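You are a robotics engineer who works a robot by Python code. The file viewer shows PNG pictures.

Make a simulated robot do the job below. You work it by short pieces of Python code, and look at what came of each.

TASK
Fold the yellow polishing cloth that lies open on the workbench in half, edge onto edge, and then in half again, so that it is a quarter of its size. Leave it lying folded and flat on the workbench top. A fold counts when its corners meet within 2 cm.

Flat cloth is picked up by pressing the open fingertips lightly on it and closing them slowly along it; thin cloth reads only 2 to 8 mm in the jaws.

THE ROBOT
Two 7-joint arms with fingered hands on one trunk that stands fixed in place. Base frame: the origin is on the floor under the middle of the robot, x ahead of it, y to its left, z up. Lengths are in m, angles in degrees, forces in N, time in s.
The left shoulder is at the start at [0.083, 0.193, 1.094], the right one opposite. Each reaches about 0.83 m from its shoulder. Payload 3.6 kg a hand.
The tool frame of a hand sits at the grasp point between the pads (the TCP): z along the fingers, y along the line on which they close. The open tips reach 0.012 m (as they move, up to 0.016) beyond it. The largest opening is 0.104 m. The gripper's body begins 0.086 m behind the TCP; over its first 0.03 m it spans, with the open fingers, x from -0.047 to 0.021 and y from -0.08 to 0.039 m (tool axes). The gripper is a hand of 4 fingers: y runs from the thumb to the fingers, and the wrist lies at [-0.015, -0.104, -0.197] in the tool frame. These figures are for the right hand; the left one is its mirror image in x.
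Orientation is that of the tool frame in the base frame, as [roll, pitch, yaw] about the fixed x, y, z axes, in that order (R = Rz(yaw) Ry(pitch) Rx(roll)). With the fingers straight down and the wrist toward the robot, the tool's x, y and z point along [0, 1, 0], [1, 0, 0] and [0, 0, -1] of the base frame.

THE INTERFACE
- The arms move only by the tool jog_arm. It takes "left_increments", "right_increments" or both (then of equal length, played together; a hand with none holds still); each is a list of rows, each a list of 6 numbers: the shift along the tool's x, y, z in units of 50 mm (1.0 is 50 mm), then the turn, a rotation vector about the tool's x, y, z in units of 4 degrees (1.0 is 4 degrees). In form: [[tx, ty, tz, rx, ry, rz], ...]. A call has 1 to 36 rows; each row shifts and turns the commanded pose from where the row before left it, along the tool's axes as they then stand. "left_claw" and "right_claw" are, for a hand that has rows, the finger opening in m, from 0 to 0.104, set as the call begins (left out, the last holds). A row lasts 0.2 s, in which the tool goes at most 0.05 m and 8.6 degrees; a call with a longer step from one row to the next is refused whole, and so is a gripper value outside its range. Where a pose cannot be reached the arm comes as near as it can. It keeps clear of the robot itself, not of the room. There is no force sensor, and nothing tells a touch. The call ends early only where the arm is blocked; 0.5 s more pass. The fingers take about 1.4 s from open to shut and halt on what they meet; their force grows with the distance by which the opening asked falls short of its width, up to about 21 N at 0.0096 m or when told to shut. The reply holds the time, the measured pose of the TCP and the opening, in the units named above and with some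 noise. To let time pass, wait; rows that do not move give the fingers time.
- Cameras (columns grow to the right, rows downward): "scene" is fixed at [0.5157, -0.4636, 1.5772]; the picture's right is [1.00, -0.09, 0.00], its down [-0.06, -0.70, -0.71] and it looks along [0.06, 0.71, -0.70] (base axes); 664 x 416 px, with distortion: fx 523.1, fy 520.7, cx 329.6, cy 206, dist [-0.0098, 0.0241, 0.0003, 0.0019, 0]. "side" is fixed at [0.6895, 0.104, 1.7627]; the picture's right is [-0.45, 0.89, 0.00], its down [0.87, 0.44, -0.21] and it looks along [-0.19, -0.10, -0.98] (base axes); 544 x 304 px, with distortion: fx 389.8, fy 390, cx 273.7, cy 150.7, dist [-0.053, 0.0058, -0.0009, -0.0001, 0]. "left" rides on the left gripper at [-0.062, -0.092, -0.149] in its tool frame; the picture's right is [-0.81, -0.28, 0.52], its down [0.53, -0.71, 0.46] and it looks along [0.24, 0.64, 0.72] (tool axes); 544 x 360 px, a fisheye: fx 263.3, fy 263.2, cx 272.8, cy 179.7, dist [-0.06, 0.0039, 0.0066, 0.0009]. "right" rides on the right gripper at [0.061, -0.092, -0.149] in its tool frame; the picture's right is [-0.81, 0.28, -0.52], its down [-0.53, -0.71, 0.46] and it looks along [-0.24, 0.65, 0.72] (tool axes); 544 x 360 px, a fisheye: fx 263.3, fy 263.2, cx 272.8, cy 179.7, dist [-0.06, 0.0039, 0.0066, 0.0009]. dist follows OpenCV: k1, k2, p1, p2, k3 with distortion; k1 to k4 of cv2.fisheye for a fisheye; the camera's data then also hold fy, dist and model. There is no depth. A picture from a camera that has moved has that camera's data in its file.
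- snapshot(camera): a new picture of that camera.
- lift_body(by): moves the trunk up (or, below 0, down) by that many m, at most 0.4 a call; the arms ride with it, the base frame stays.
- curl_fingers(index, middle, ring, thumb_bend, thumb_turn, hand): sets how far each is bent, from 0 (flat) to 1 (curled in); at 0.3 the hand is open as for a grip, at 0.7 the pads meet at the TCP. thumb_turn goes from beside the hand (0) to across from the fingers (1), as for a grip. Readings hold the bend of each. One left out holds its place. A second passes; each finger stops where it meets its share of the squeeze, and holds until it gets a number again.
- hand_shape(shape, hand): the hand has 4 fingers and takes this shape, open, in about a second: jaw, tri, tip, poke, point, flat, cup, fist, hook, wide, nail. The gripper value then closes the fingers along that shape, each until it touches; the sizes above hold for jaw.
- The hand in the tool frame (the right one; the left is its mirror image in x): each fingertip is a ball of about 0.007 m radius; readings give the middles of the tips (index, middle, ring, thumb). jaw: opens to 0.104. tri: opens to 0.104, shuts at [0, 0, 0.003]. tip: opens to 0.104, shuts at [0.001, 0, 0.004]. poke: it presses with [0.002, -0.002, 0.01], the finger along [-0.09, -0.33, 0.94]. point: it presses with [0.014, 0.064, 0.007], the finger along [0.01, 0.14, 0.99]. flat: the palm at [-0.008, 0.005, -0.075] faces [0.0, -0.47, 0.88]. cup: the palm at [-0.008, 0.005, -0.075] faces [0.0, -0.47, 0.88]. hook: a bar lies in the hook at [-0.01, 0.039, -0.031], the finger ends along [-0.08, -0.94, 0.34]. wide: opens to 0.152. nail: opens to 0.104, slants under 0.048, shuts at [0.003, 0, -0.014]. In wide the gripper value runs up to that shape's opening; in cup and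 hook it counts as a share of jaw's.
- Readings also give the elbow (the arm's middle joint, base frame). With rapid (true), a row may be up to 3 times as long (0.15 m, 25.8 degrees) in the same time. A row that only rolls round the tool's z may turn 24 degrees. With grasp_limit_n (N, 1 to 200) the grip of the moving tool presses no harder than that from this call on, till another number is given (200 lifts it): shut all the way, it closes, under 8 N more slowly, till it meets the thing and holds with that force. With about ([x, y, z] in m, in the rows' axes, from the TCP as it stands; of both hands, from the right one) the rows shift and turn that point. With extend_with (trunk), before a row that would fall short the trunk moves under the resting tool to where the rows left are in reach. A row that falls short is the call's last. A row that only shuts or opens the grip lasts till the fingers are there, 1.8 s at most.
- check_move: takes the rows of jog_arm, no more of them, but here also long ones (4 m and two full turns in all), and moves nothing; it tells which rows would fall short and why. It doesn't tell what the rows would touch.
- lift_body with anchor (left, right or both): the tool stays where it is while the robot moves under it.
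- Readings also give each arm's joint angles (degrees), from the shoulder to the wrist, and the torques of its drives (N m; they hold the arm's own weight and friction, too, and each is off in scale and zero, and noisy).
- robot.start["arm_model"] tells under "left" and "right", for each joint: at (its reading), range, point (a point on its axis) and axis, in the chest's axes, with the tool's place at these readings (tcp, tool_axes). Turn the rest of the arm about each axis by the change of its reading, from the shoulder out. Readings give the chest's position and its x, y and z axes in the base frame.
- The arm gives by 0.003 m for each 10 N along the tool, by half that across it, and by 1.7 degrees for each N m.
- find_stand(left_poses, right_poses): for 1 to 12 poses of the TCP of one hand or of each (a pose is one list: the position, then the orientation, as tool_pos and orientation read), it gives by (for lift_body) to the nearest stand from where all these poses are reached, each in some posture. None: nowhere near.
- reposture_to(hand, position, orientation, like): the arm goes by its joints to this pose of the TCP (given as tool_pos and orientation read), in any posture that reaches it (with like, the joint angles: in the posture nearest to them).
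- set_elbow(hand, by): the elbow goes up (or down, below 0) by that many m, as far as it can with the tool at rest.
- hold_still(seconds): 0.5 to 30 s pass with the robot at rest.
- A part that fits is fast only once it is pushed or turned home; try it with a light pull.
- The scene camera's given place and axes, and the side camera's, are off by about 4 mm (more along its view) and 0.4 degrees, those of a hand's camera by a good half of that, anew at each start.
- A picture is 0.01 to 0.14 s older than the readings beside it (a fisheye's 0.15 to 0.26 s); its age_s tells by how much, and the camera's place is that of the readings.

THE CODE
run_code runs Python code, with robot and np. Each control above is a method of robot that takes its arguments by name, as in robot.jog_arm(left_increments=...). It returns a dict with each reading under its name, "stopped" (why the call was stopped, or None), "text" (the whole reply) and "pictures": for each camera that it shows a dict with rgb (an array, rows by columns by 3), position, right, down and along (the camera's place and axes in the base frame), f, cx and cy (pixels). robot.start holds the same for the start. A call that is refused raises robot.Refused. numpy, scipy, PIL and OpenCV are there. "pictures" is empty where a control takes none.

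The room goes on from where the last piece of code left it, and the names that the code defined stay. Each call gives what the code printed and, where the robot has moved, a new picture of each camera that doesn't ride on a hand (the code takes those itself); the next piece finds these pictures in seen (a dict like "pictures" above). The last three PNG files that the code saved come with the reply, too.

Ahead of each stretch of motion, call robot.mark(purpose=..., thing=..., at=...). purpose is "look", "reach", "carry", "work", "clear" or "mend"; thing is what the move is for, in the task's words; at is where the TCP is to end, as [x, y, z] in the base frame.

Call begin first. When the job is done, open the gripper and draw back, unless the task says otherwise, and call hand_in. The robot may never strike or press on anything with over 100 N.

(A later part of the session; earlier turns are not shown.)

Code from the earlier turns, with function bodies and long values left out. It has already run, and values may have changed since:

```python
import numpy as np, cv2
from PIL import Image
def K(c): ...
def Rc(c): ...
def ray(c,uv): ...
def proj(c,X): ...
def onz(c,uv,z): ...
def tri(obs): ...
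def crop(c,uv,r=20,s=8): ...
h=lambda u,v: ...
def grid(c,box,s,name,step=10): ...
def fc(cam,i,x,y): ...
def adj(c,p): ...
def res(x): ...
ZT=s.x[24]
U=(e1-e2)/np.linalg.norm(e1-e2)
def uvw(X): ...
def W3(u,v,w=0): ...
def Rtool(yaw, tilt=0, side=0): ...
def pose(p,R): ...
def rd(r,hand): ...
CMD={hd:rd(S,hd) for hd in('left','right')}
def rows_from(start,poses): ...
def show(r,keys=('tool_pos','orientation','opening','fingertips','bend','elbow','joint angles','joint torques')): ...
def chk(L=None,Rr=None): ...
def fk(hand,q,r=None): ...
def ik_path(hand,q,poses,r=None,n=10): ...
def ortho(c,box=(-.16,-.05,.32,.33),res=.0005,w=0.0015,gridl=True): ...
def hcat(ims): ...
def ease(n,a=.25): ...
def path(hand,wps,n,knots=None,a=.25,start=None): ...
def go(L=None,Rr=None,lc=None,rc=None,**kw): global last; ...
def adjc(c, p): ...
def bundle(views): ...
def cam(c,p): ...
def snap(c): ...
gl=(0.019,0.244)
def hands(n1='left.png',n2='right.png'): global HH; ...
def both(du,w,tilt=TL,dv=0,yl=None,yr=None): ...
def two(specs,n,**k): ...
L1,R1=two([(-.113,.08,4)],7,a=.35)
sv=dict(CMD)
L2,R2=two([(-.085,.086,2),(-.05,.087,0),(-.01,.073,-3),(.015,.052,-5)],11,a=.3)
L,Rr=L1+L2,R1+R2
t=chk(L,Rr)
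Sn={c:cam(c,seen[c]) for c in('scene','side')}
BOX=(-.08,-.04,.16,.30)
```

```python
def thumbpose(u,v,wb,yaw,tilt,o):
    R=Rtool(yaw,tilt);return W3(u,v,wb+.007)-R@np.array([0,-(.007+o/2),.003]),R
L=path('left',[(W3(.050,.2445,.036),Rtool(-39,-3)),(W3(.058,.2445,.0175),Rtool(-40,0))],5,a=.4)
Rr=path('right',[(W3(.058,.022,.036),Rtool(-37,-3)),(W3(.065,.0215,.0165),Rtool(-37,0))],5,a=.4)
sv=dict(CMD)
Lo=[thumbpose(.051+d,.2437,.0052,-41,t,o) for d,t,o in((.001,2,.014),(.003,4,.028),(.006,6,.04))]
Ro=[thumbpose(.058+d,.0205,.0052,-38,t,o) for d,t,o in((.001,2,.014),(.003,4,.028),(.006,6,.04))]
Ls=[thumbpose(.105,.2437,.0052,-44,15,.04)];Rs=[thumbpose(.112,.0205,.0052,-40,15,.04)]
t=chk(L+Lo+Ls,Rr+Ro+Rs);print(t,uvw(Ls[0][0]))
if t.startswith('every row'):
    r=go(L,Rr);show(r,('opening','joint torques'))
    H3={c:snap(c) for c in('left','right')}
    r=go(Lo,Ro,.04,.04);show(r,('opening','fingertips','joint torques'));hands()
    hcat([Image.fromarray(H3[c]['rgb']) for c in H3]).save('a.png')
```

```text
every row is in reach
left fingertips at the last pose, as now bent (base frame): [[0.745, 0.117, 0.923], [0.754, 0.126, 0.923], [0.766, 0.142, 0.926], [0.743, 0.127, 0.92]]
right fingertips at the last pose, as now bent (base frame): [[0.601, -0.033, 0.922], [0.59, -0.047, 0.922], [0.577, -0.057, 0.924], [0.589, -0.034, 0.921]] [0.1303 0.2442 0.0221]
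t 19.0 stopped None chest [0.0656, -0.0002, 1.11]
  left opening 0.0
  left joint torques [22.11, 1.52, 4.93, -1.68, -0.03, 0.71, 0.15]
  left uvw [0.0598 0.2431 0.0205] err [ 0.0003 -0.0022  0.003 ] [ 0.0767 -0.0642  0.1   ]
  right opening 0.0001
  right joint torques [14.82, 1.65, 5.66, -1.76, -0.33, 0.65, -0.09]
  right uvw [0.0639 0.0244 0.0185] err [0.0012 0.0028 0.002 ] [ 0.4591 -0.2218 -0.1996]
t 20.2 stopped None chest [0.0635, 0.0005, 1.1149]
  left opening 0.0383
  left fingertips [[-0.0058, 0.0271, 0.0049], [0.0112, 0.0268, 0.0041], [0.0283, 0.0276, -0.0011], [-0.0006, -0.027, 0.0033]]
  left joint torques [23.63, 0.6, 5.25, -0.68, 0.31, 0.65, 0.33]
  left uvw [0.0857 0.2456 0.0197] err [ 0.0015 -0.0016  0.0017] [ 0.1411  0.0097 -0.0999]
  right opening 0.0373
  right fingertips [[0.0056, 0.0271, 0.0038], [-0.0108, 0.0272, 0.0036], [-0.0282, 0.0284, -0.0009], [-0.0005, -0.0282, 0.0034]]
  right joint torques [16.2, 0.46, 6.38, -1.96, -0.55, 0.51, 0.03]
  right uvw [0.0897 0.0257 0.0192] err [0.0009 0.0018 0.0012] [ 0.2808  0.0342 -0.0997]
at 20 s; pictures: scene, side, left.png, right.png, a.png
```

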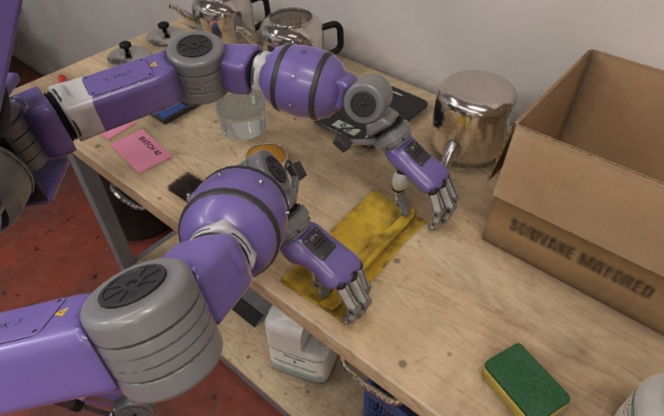

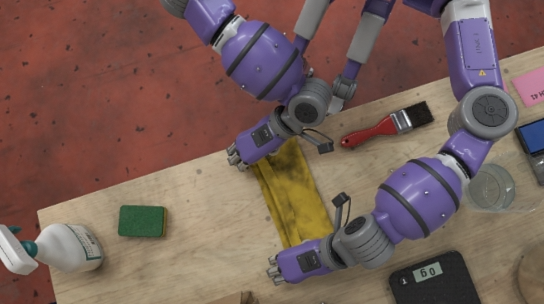

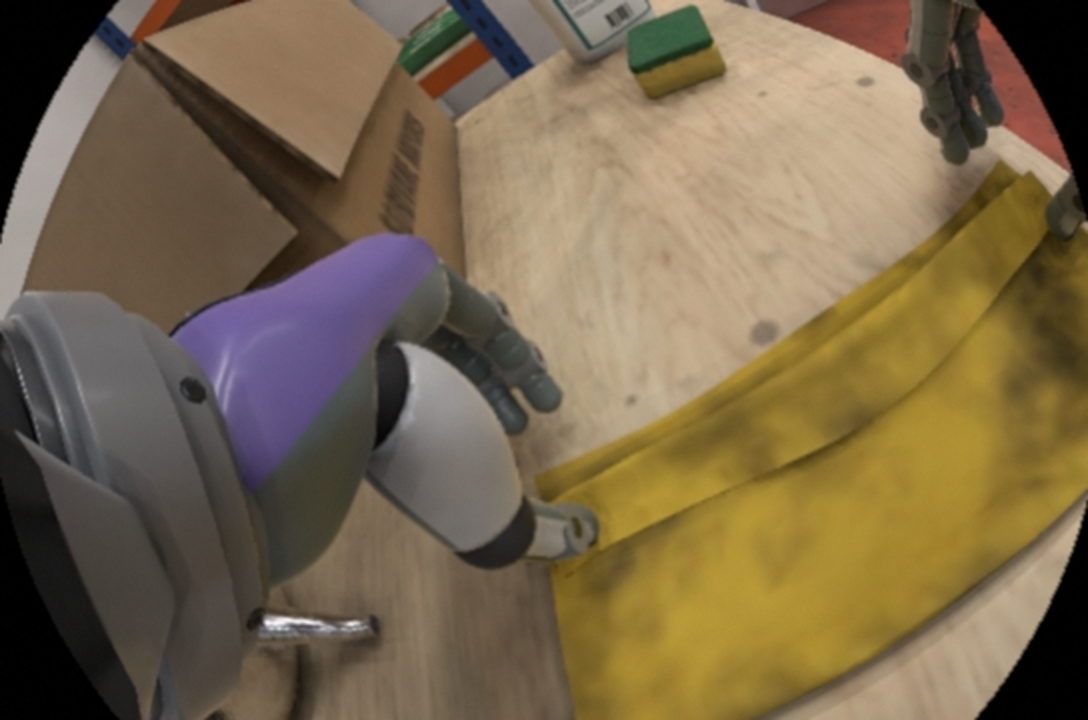

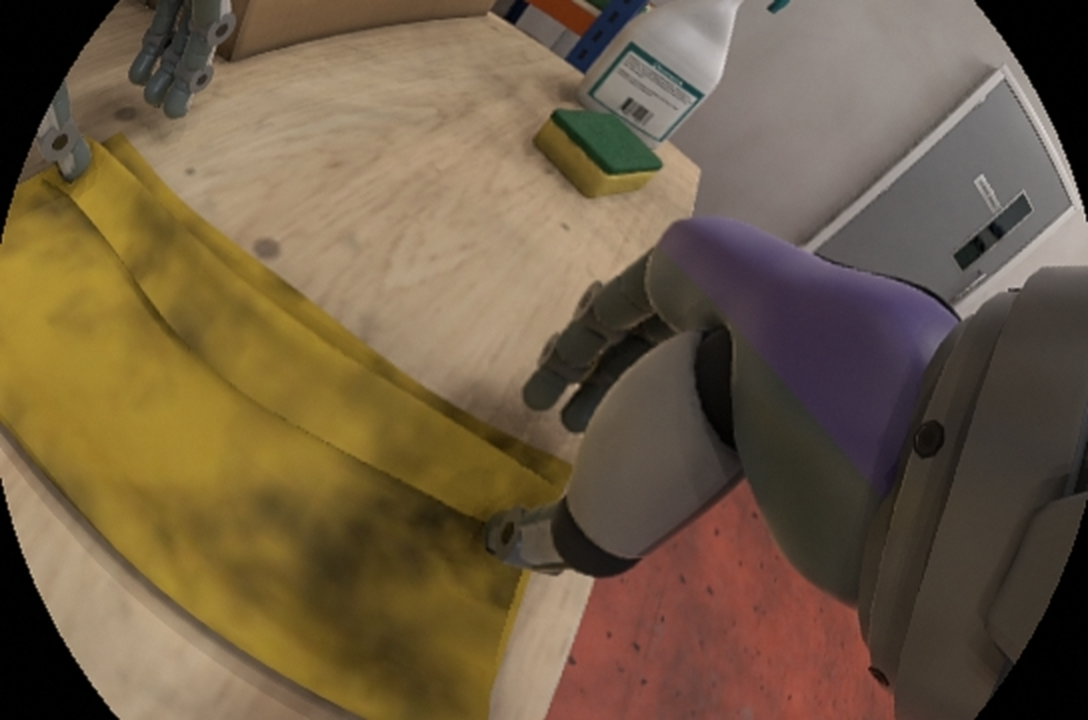

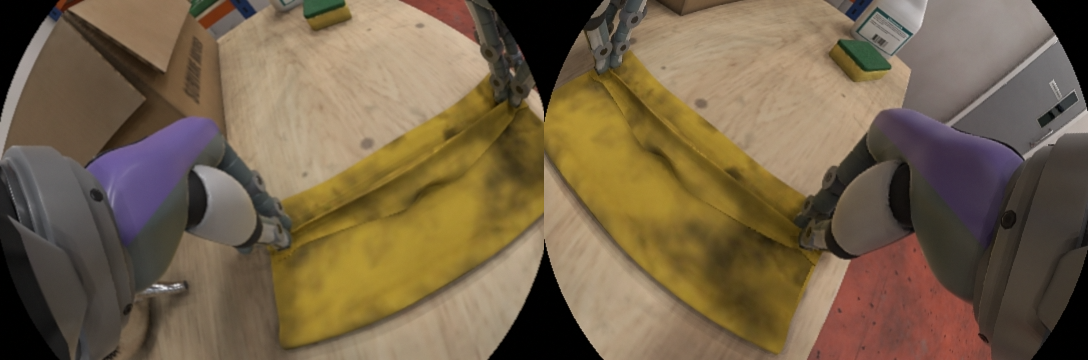

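```python
def look(w=.004,BOX=(-.08,-.04,.16,.30),sc=(260,170,440,330)):
    global Sn
    Sn={c:snap(c) for c in('scene','side')}
    hcat([ortho(c,BOX,res=.0005,w=w) for c in(Sn['side'],HH['left'],HH['right'])]).save('a.png')
    grid(Sn['scene'],sc,6,'b.png')
look(.005)
for n,o in {'loopL':[(Sn['scene'],(414,211)),(HH['right'],h(86,138))],
 'loopR':[(HH['left'],h(1030,171)),(Sn['scene'],(324,306))],
 'D':[(HH['left'],h(562,577)),(HH['right'],h(45,182))],
 'C':[(HH['left'],h(535,476)),(HH['right'],h(121,134))]}.items():
    X,e=tri(o);print(n,uvw(X),e)
for hd in('left','right'):
    p,R=rd(last,hd);print(uvw(np.array(last[hd+'_fingertips'])@R.T+p))
hcat([crop(HH['right'],(40,80),35,8),crop(HH['left'],(508,100),35,8)]).save('c.png')
```

```text
loopL [0.069  0.2569 0.0142] [array([ 0. , -0.1]), array([0.1, 0.2])]
loopR [0.0828 0.0067 0.0117] [array([5.9, 1.1]), array([3.9, 0.4])]
D [0.0453 0.2568 0.0033] [array([-0.2, -0.6]), array([-0.4,  0.4])]
C [0.0901 0.2593 0.0046] [array([-0.3, -0.7]), array([-0.5,  0.5])]
[[0.1135 0.2418 0.0176]
 [0.1119 0.2587 0.0184]
 [0.1109 0.2758 0.0237]
 [0.0592 0.2431 0.0136]]
[[0.1162 0.0346 0.0182]
 [0.1183 0.0183 0.0183]
 [0.1212 0.0012 0.0229]
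 [0.0623 0.0218 0.013 ]]
at 20 s; pictures: a.png, b.png, c.png
```

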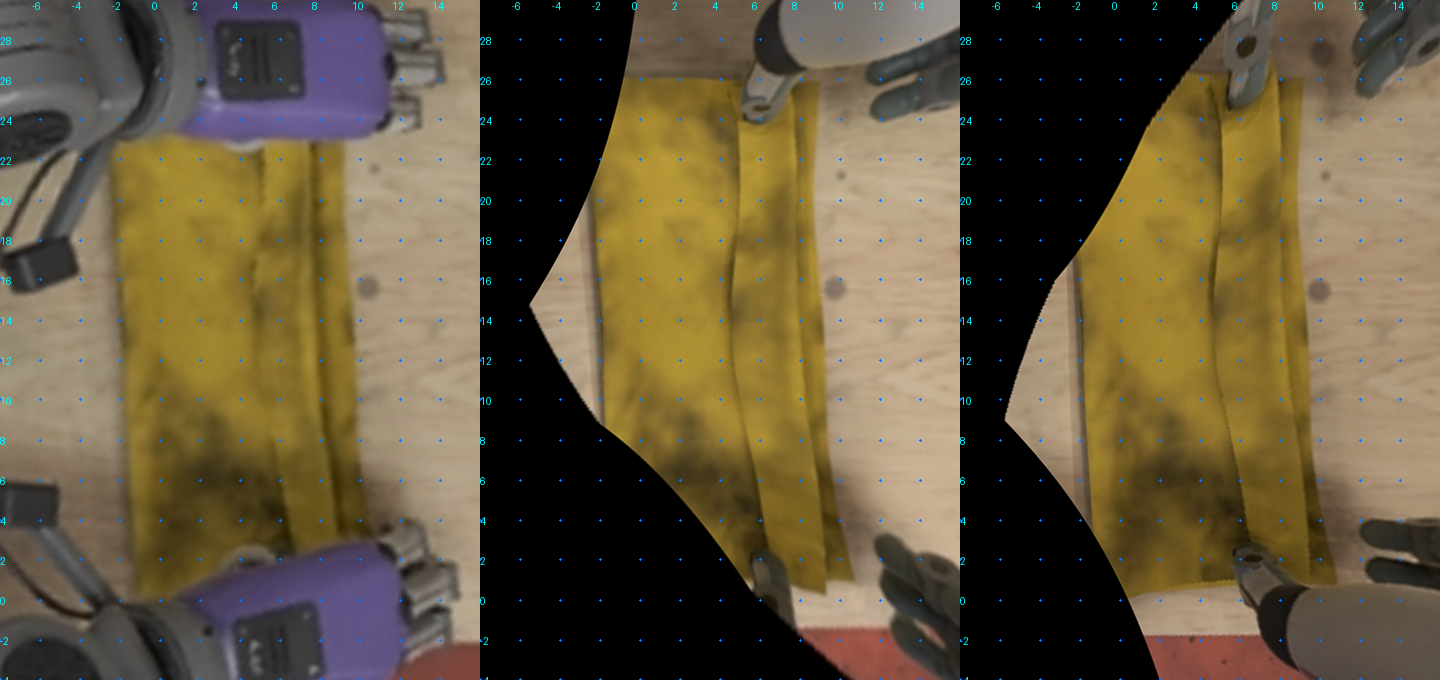

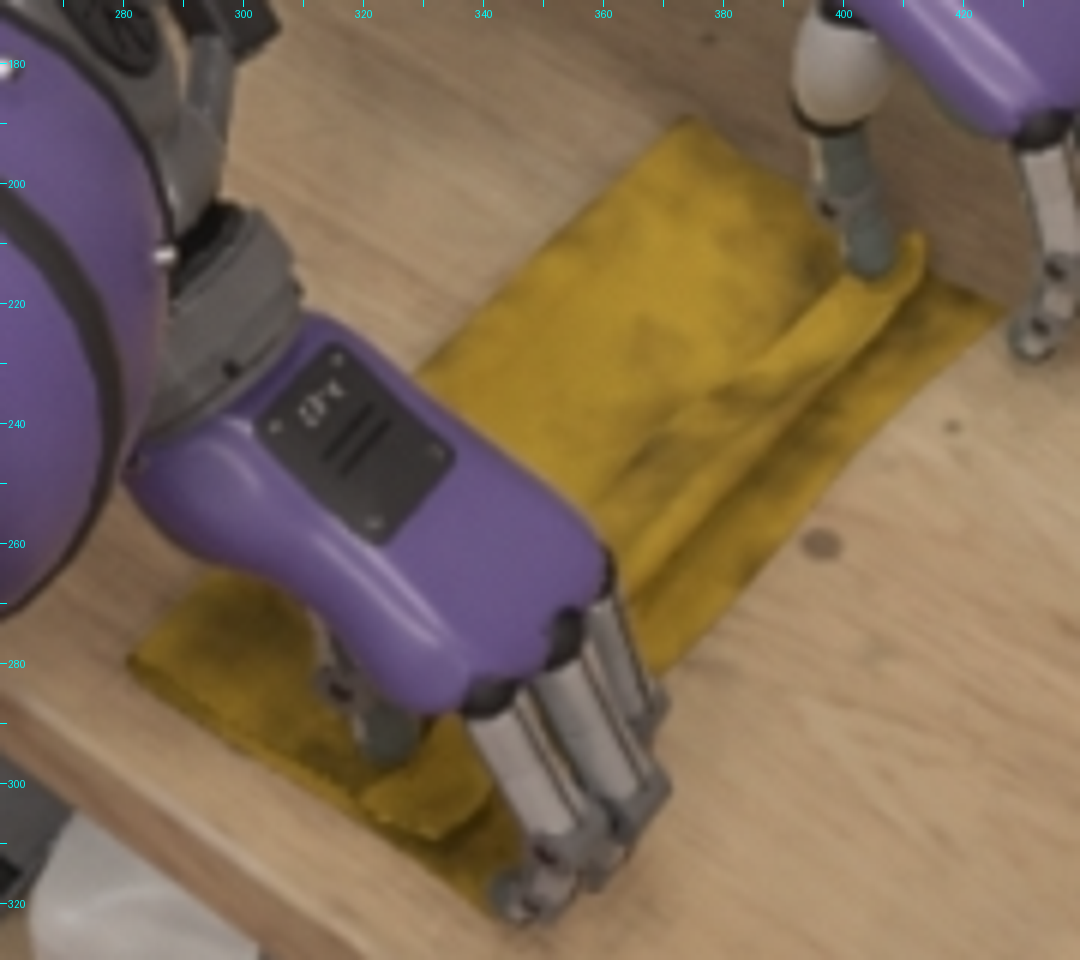

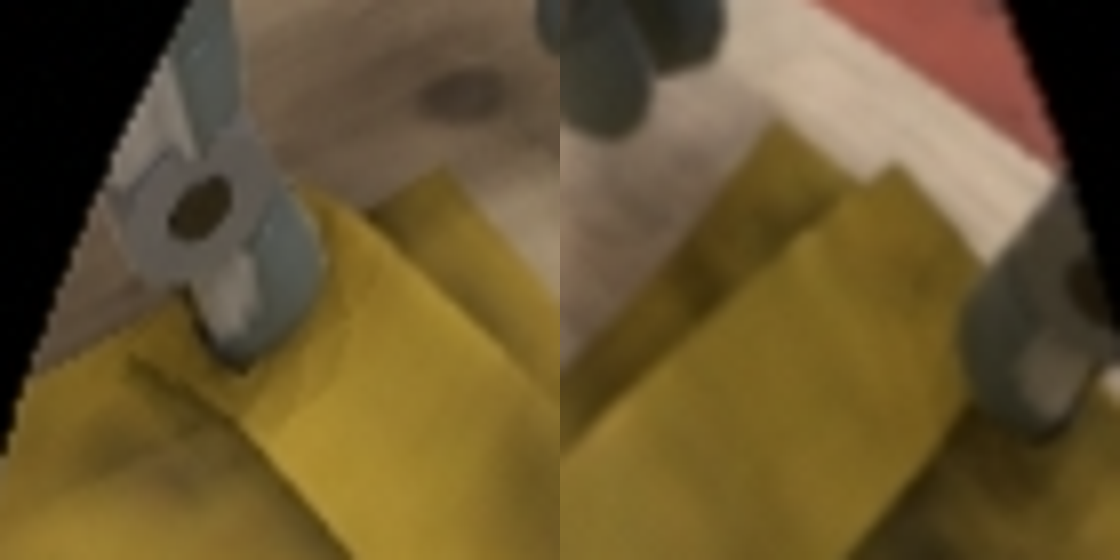

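```python
def fingerpose(hd,u,v,w,yaw,tilt,o):
    # (u,v): midpoint of index and middle tips; w: TCP height
    R=Rtool(yaw,tilt);sx=.0025 if hd=='left' else -.0025
    p=W3(u,v,0)-R@np.array([sx,.007+o/2,.004]);p[2]=ZT+w
    return p,R
fl=(.084,.224);fr=(.098,.045)
pl=fingerpose('left',*fl,.024,-44,0,.062);pr=fingerpose('right',*fr,.024,-37,0,.062)
L=path('left',[(CMD['left'][0]+[0,0,.013]-.004*U,Rtool(-42,5)),(pl[0]+[0,0,.006]+.006*U,Rtool(-43.5,1)),pl],6,a=.3)
Rr=path('right',[(CMD['right'][0]+[0,0,.013]-.004*U,Rtool(-38,5)),(pr[0]+[0,0,.006]+.006*U,Rtool(-37,1)),pr],6,a=.3)
t=chk(L,Rr);print(t)
if t.startswith('every row'):
    robot.mark(purpose='mend',thing='draw the upper layer of the yellow polishing cloth back so that the edges meet',at=[float(x) for x in pl[0]-[0,0,.014]])
    r=go(L,Rr,.062,.062);show(r,('opening','fingertips','bend','joint torques'));hands();look(.002)
    for hd in('left','right'):
        p,R=rd(last,hd);print(uvw(np.array(last[hd+'_fingertips'])@R.T+p))
```

```text
every row is in reach
left fingertips at the last pose, as now bent (base frame): [[0.686, 0.143, 0.924], [0.698, 0.155, 0.925], [0.711, 0.167, 0.929], [0.651, 0.186, 0.925]]
right fingertips at the last pose, as now bent (base frame): [[0.578, 0.021, 0.924], [0.568, 0.007, 0.924], [0.559, -0.007, 0.928], [0.531, 0.049, 0.925]]
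t 21.9 stopped None chest [0.0634, 0.0004, 1.1149]
  left opening 0.0617
  left fingertips [[-0.0067, 0.0387, 0.0033], [0.0114, 0.037, 0.0037], [0.0277, 0.039, -0.0003], [-0.0003, -0.0393, 0.0036]]
  left bend [0.46, 0.47, 0.46, 0.47, 1.0]
  left joint torques [21.33, -1.11, 5.79, -1.3, 0.35, 0.55, 0.22]
  left uvw [0.0462 0.2204 0.0254] err [-0.0001 -0.0003  0.0014] [ 0.0744 -0.2109 -0.0002]
  right opening 0.0627
  right fingertips [[0.0064, 0.038, 0.0036], [-0.0104, 0.0378, 0.0044], [-0.0279, 0.0384, 0.0], [-0.0005, -0.0391, 0.003]]
  right bend [0.46, 0.46, 0.46, 0.47, 1.0]
  right joint torques [15.41, 0.91, 6.17, -2.39, -0.66, 0.28, -0.07]
  right uvw [0.0606 0.0429 0.0251] err [0.001  0.0002 0.0011] [ 0.5193 -0.1425 -0.2991]
[[0.085  0.2145 0.0221]
 [0.083  0.2325 0.0218]
 [0.0846 0.2489 0.0259]
 [0.0069 0.2193 0.0217]]
[[0.0974 0.0545 0.0214]
 [0.0995 0.0378 0.0205]
 [0.1025 0.0206 0.0247]
 [0.022  0.0371 0.0222]]
at 22 s; pictures: scene, side, right.png, a.png, b.png
```

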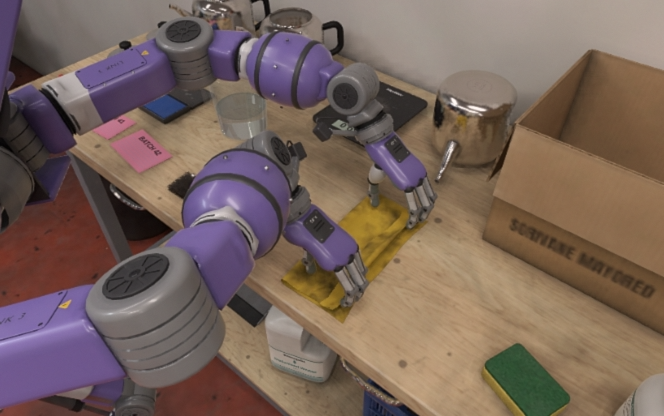

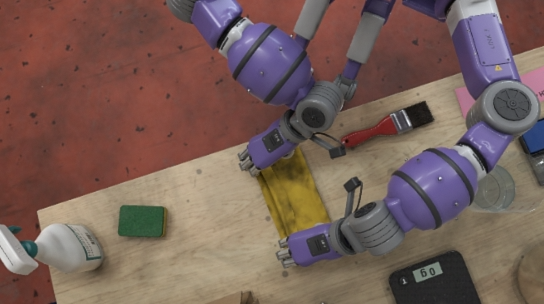

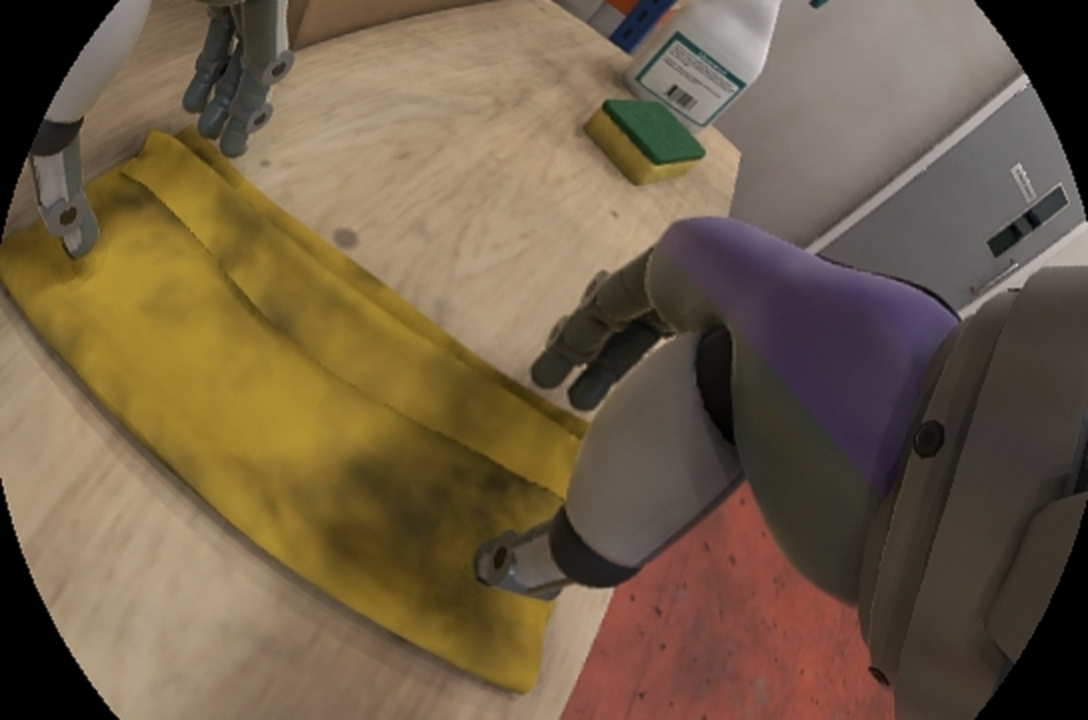

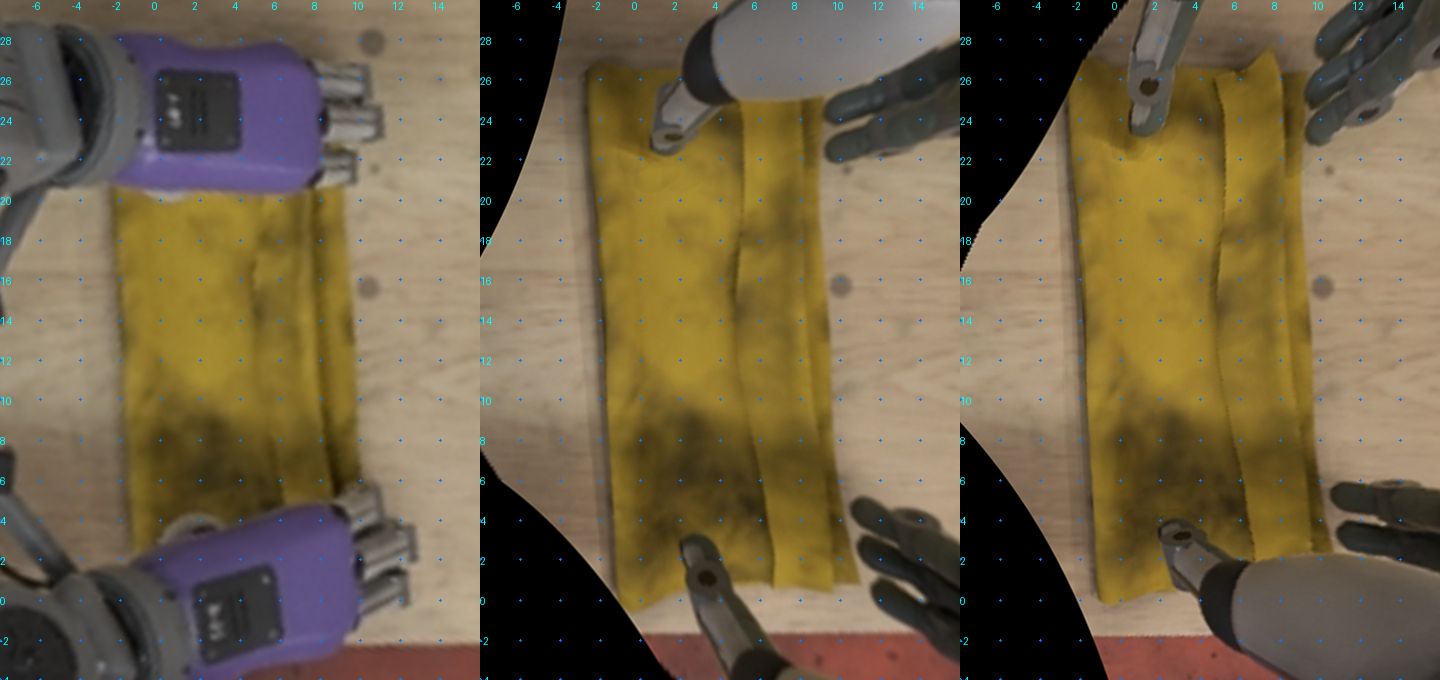

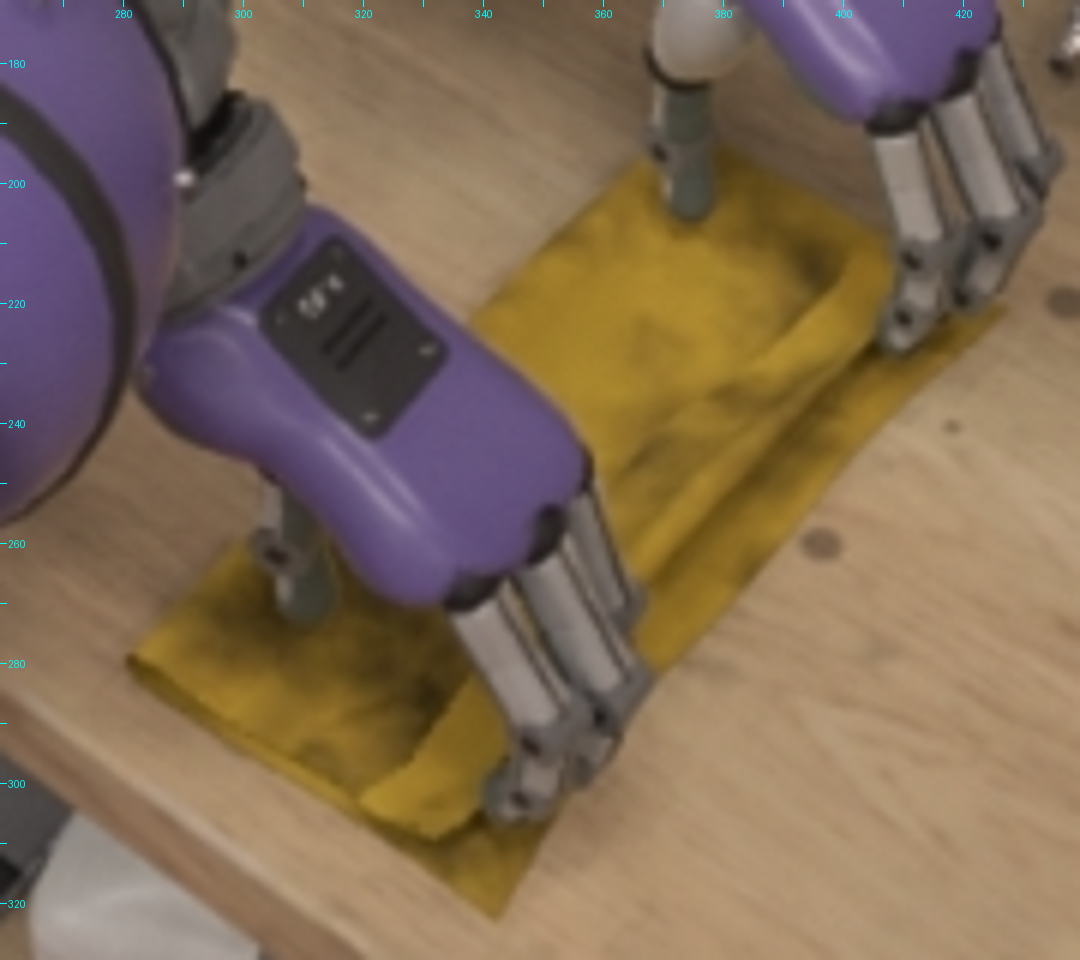

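```python
pl=fingerpose('left',.0845,.224,.0095,-44,-.7,.062);pr=fingerpose('right',.0975,.045,.0095,-37,-.7,.062)
r=go(path('left',[pl],4,a=.45),path('right',[pr],4,a=.45));show(r,('opening','fingertips','joint torques'))
ok=all(last[hd+'_tool_pos'][2]<.9165 for hd in('left','right'))
if ok:
    r=robot.curl_fingers(thumb_bend=.31,hand='left');show(r,('fingertips','bend','joint torques'));last=r
    hands();look(.002)
```

```text
t 23.1 stopped None chest [0.0634, 0.0004, 1.115]
  left opening 0.0617
  left fingertips [[-0.0067, 0.0387, 0.0033], [0.0114, 0.037, 0.0037], [0.0277, 0.039, -0.0003], [-0.0003, -0.0393, 0.0036]]
  left joint torques [20.98, -0.08, 5.68, -1.21, 0.34, 0.54, 0.22]
  left uvw [0.0476 0.2225 0.0115] err [0.002  0.0006 0.002 ] [ 0.0052 -0.2828  0.0997]
  right opening 0.0627
  right fingertips [[0.0064, 0.038, 0.0036], [-0.0104, 0.0378, 0.0044], [-0.0279, 0.0384, 0.0], [-0.0005, -0.0391, 0.003]]
  right joint torques [15.78, 1.27, 6.02, -2.19, -0.52, 0.41, -0.03]
  right uvw [0.0599 0.042  0.0109] err [ 0.0002 -0.0003  0.0014] [ 0.1595 -0.1206 -0.2   ]
t 24.0 stopped None chest [0.0634, 0.0004, 1.1149]
  left fingertips [[-0.0067, 0.0387, 0.0033], [0.0114, 0.037, 0.0037], [0.0277, 0.039, -0.0003], [0.0045, -0.0563, 0.0021]]
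  left bend [0.46, 0.47, 0.46, 0.33, 1.0]
  left joint torques [21.82, -0.22, 5.55, -1.07, 0.28, 0.56, 0.27]
  left uvw [0.0476 0.2225 0.0117] err [0.002  0.0006 0.0022] [-0.0668 -0.2134  0.0998]
  right fingertips [[0.0064, 0.038, 0.0036], [-0.0104, 0.0378, 0.0044], [-0.0279, 0.0384, 0.0], [-0.0005, -0.0391, 0.003]]
  right bend [0.46, 0.46, 0.46, 0.47, 1.0]
  right joint torques [15.88, 0.97, 6.26, -1.99, -0.55, 0.36, -0.03]
  right uvw [0.0598 0.0421 0.0109] err [ 0.0002 -0.0002  0.0014] [ 0.1594 -0.1208 -0.3   ]
at 24 s; pictures: scene, side, right.png, a.png, b.png
```

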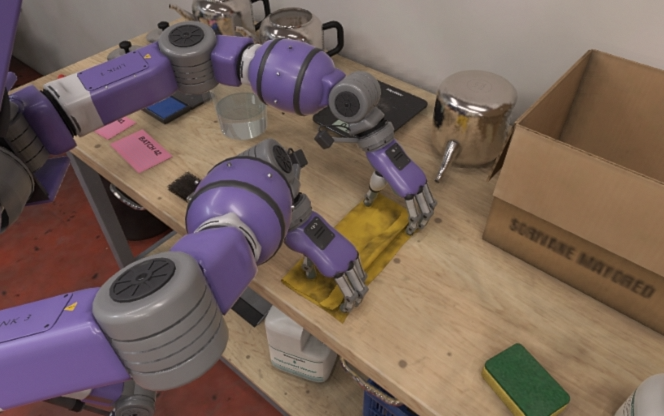

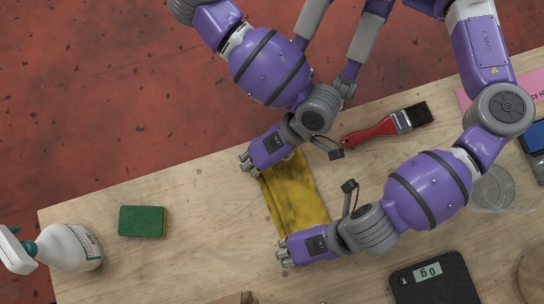

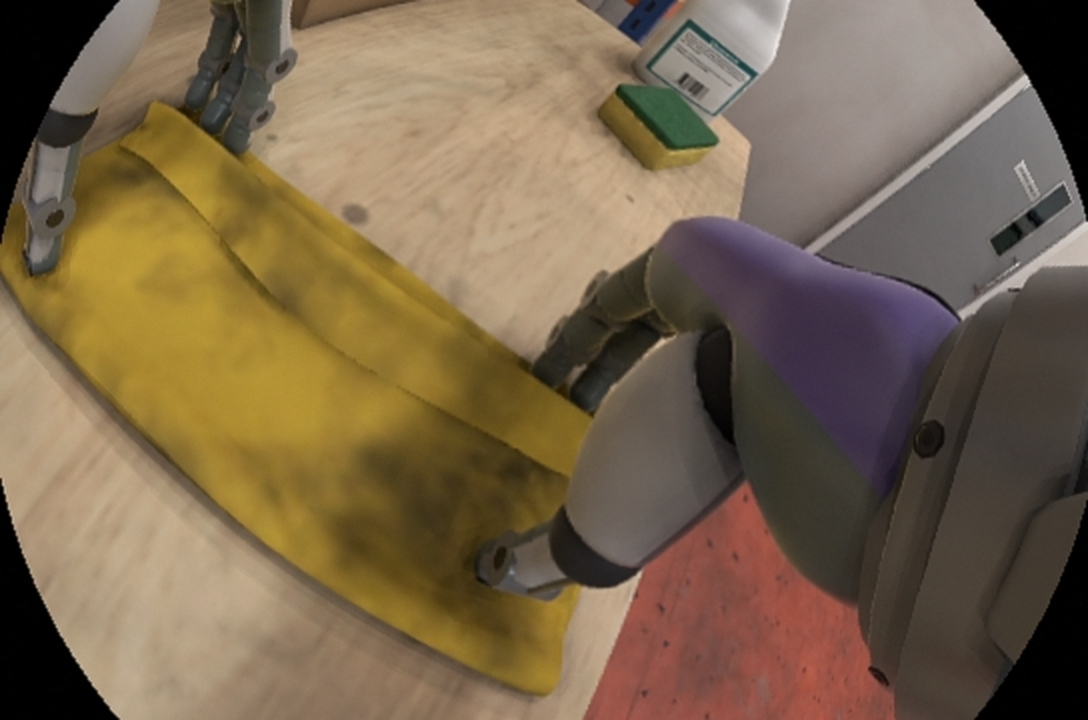

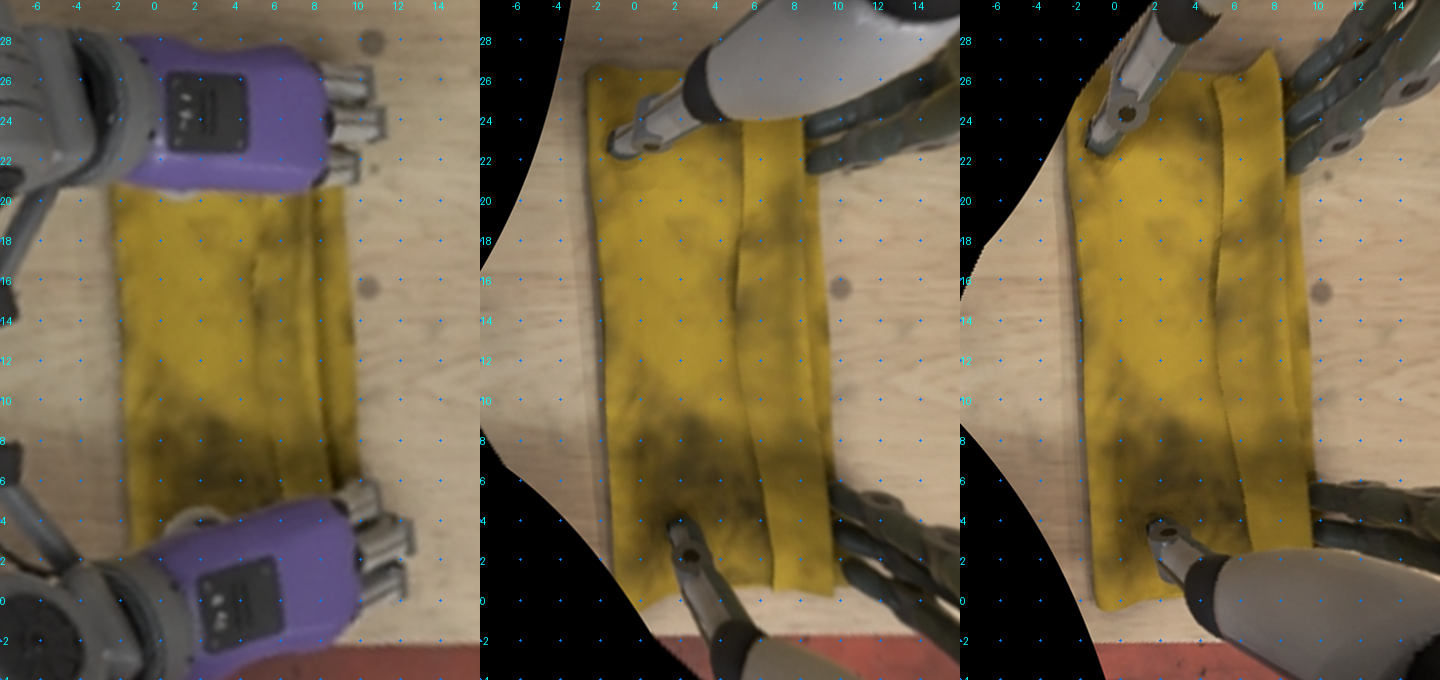

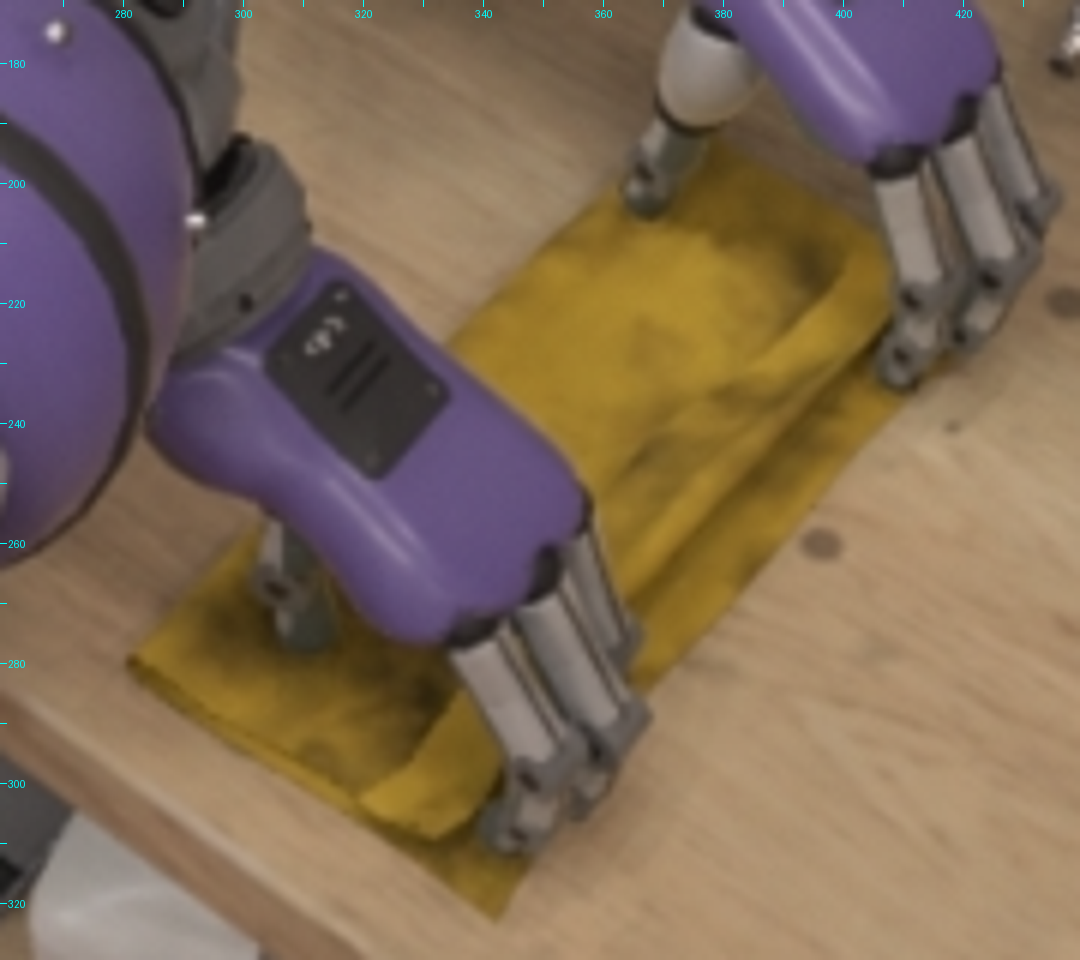

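```python
pl=fingerpose('left',.0835,.224,.0075,-44,.2,.062);pr=fingerpose('right',.0975,.045,.0075,-37,.2,.062)
r=go([CMD['left']]*2+path('left',[pl],2),[CMD['right']]*2+path('right',[pr],2),lc=.062);show(r,('opening','fingertips','joint torques'))
```

```text
t 25.3 stopped None chest [0.0631, 0.0004, 1.115]
  left opening 0.0311
  left fingertips [[-0.0059, 0.0184, 0.0025], [0.0105, 0.0181, 0.0033], [0.0284, 0.0173, -0.0003], [0.0001, -0.0233, 0.0024]]
  left joint torques [21.01, -0.55, 4.93, -0.79, 0.14, 0.52, 0.28]
  left uvw [0.0482 0.2196 0.0089] err [ 0.001  -0.0027  0.0014] [ 0.0049 -0.2828 -0.0003]
  right opening 0.0627
  right fingertips [[0.0064, 0.038, 0.0036], [-0.011, 0.0392, 0.0046], [-0.0279, 0.0384, 0.0], [-0.0005, -0.0391, 0.003]]
  right joint torques [14.45, 0.51, 5.72, -1.81, -0.12, 0.31, -0.09]
  right uvw [0.0584 0.0422 0.0106] err [-0.0007  0.0008  0.0031] [ 0.5194 -0.1421 -0.1991]
at 25 s; pictures: scene, side
```

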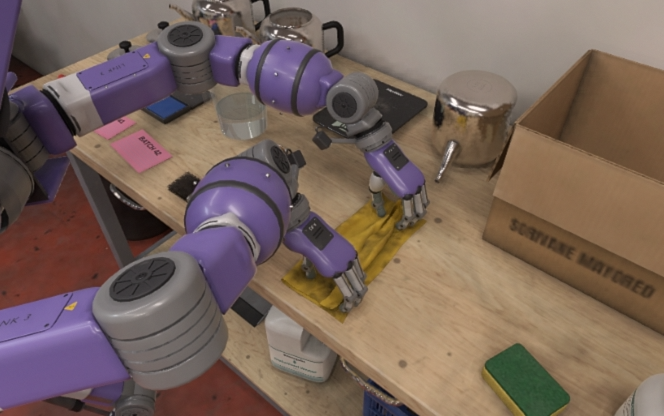

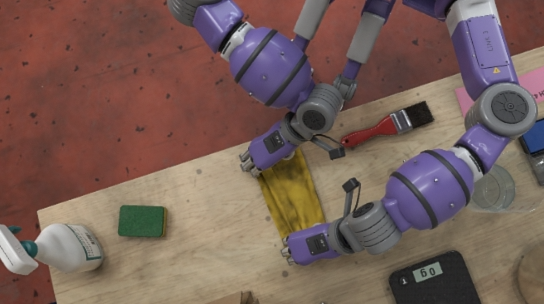

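```python
print(r['text'])
hands('c.png','d.png');look(.002)
rr=robot.snapshot(camera='left');print(rr['text'])
hcat([Image.open('c.png').crop((200,100,1088,720)),Image.open('d.png').crop((0,100,700,720))]).save('c.png')
```

```text
time_s: 25.3
left_tool_pos: [0.6703, 0.1649, 0.9111]
left_orientation: [179.6, -0.2, 46.0]
left_opening: 0.0311
left_shape: jaw
left_bend: [0.62, 0.62, 0.63, 0.56, 1.0]
left_fingertips: [[-0.0059, 0.0184, 0.0025], [0.0105, 0.0181, 0.0033], [0.0284, 0.0173, -0.0003], [0.0001, -0.0233, 0.0024]]
left_joint angles: [129.8, 39.0, -102.2, 69.4, 109.6, -49.0, -19.3]
left_joint torques: [21.01, -0.55, 4.93, -0.79, 0.14, 0.52, 0.28]
left_elbow: [0.3417, 0.3675, 1.1301]
right_tool_pos: [0.5518, 0.0325, 0.9128]
right_orientation: [-180.0, -0.5, 52.8]
right_opening: 0.0627
right_shape: jaw
right_bend: [0.46, 0.46, 0.46, 0.47, 0.99]
right_fingertips: [[0.0064, 0.038, 0.0036], [-0.011, 0.0392, 0.0046], [-0.0279, 0.0384, 0.0], [-0.0005, -0.0391, 0.003]]
right_joint angles: [137.6, 4.6, -106.9, 89.5, -106.6, 93.3, -58.6]
right_joint torques: [14.45, 0.51, 5.72, -1.81, -0.12, 0.31, -0.09]
right_elbow: [0.3858, -0.1897, 1.1764]
left joints allow a turn about the tool's z of: [40.0, -70.0]
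right joints allow a turn about the tool's z of: [70.0, -90.0]
trunk travel left (down, up): [-0.335, 0.202]
chest position: [0.0631, 0.0004, 1.115]
chest axes: [[0.8438, 0.0, -0.5367], [0.0, 1.0, 0.0], [0.5367, 0.0, 0.8438]]
taken
at 26 s; pictures: a.png, b.png, c.png
```

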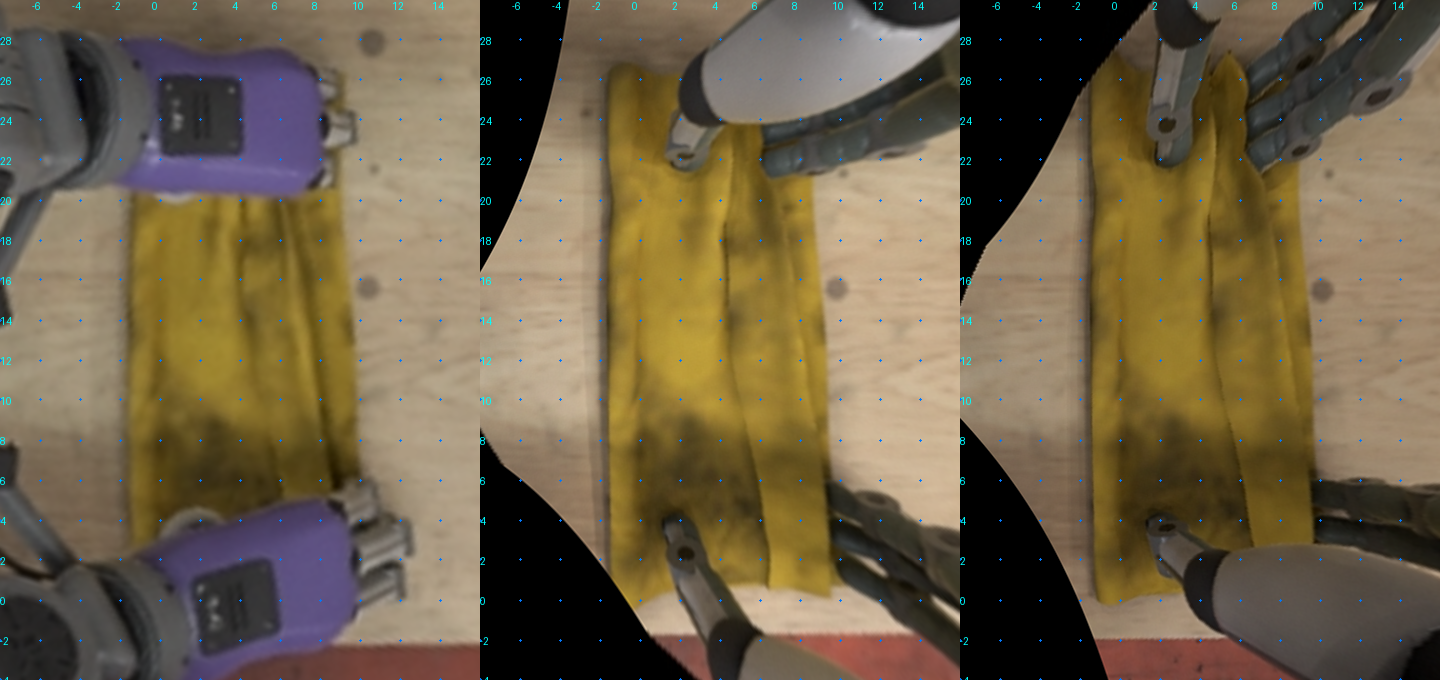

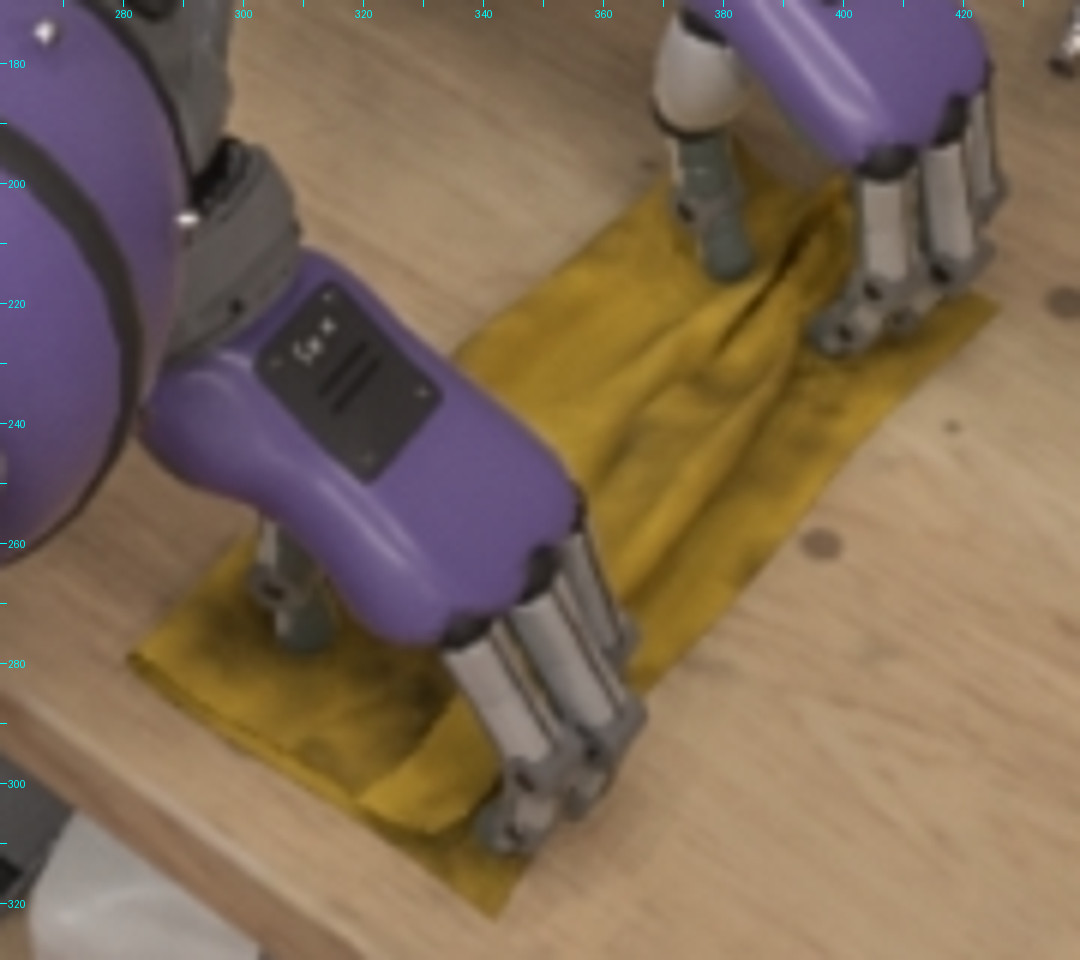

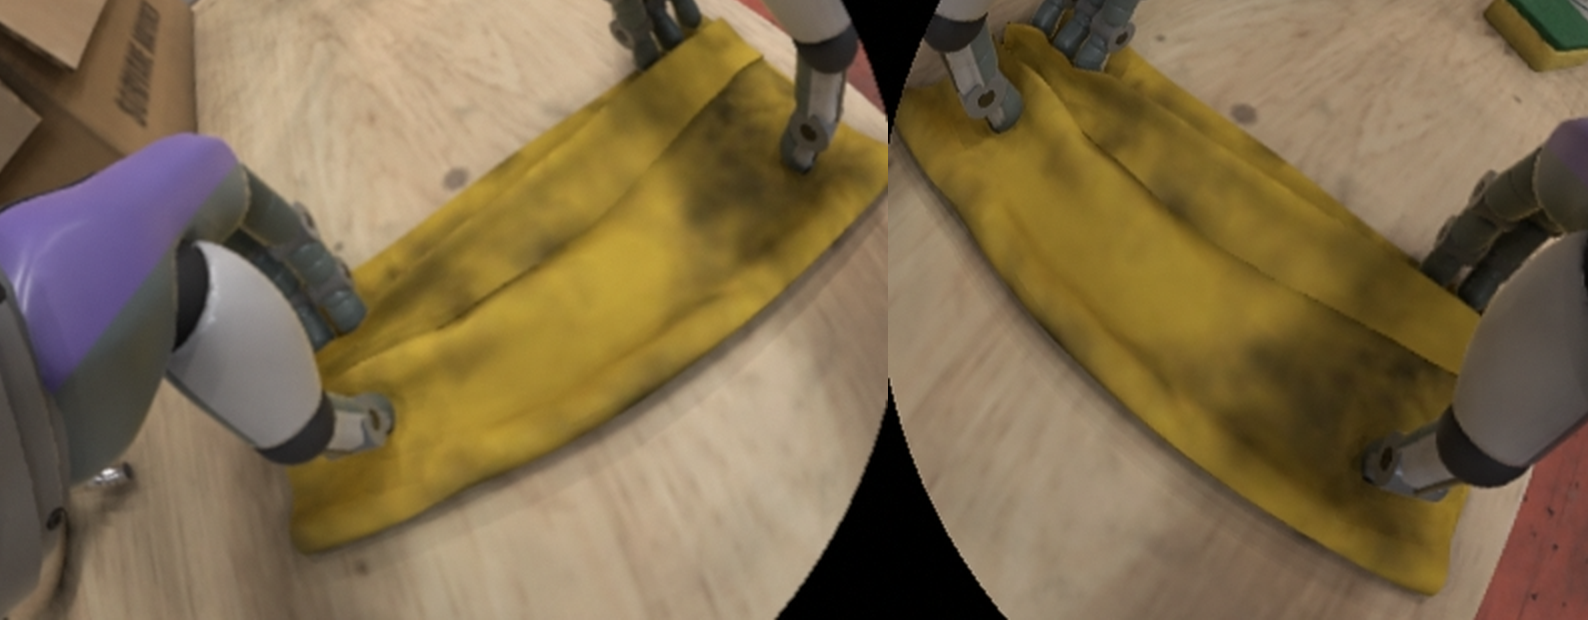

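```python
r=go([CMD['left']]*3,[CMD['right']]*3,lc=.068,rc=.08);show(r,('opening','fingertips','joint torques'))
def tips():
    for hd in('left','right'):
        p,R=rd(last,hd);print(hd,'tips',uvw(np.array(last[hd+'_fingertips'])@R.T+p).round(4).tolist())
def full(w=.002,**k):
    hands('c.png','d.png');look(w,**k)
    hcat([Image.open('c.png').crop((250,0,1088,720)),Image.open('d.png').crop((0,0,750,720))]).save('c.png');tips()
full()
```

```text
t 27.3 stopped None chest [0.063, 0.0004, 1.115]
  left opening 0.0529
  left fingertips [[-0.0062, 0.0327, 0.0037], [0.0114, 0.0385, 0.004], [0.0277, 0.034, 0.001], [-0.0006, -0.0298, 0.0024]]
  left joint torques [20.38, -1.01, 4.83, -0.96, 0.19, 0.52, 0.28]
  left uvw [0.048  0.2197 0.0094] err [ 0.001  -0.0025  0.0019] [ 0.0023 -0.1414 -0.1001]
  right opening 0.077
  right fingertips [[0.0057, 0.0466, 0.0044], [-0.0112, 0.0487, 0.0037], [-0.0283, 0.0473, -0.0004], [0.0003, -0.0479, 0.0012]]
  right joint torques [14.13, 1.04, 5.88, -1.67, -0.13, 0.2, -0.04]
  right uvw [0.0588 0.0422 0.0103] err [-0.0004  0.0006  0.0028] [ 0.4589 -0.2222 -0.2996]
left tips [[0.0809, 0.2141, 0.0059], [0.0863, 0.2318, 0.0056], [0.0815, 0.248, 0.0086], [0.0183, 0.2186, 0.0068]]
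right tips [[0.1042, 0.0543, 0.006], [0.1086, 0.0378, 0.0066], [0.1095, 0.0207, 0.0105], [0.0113, 0.036, 0.009]]
at 28 s; pictures: scene, side, a.png, b.png, c.png
```

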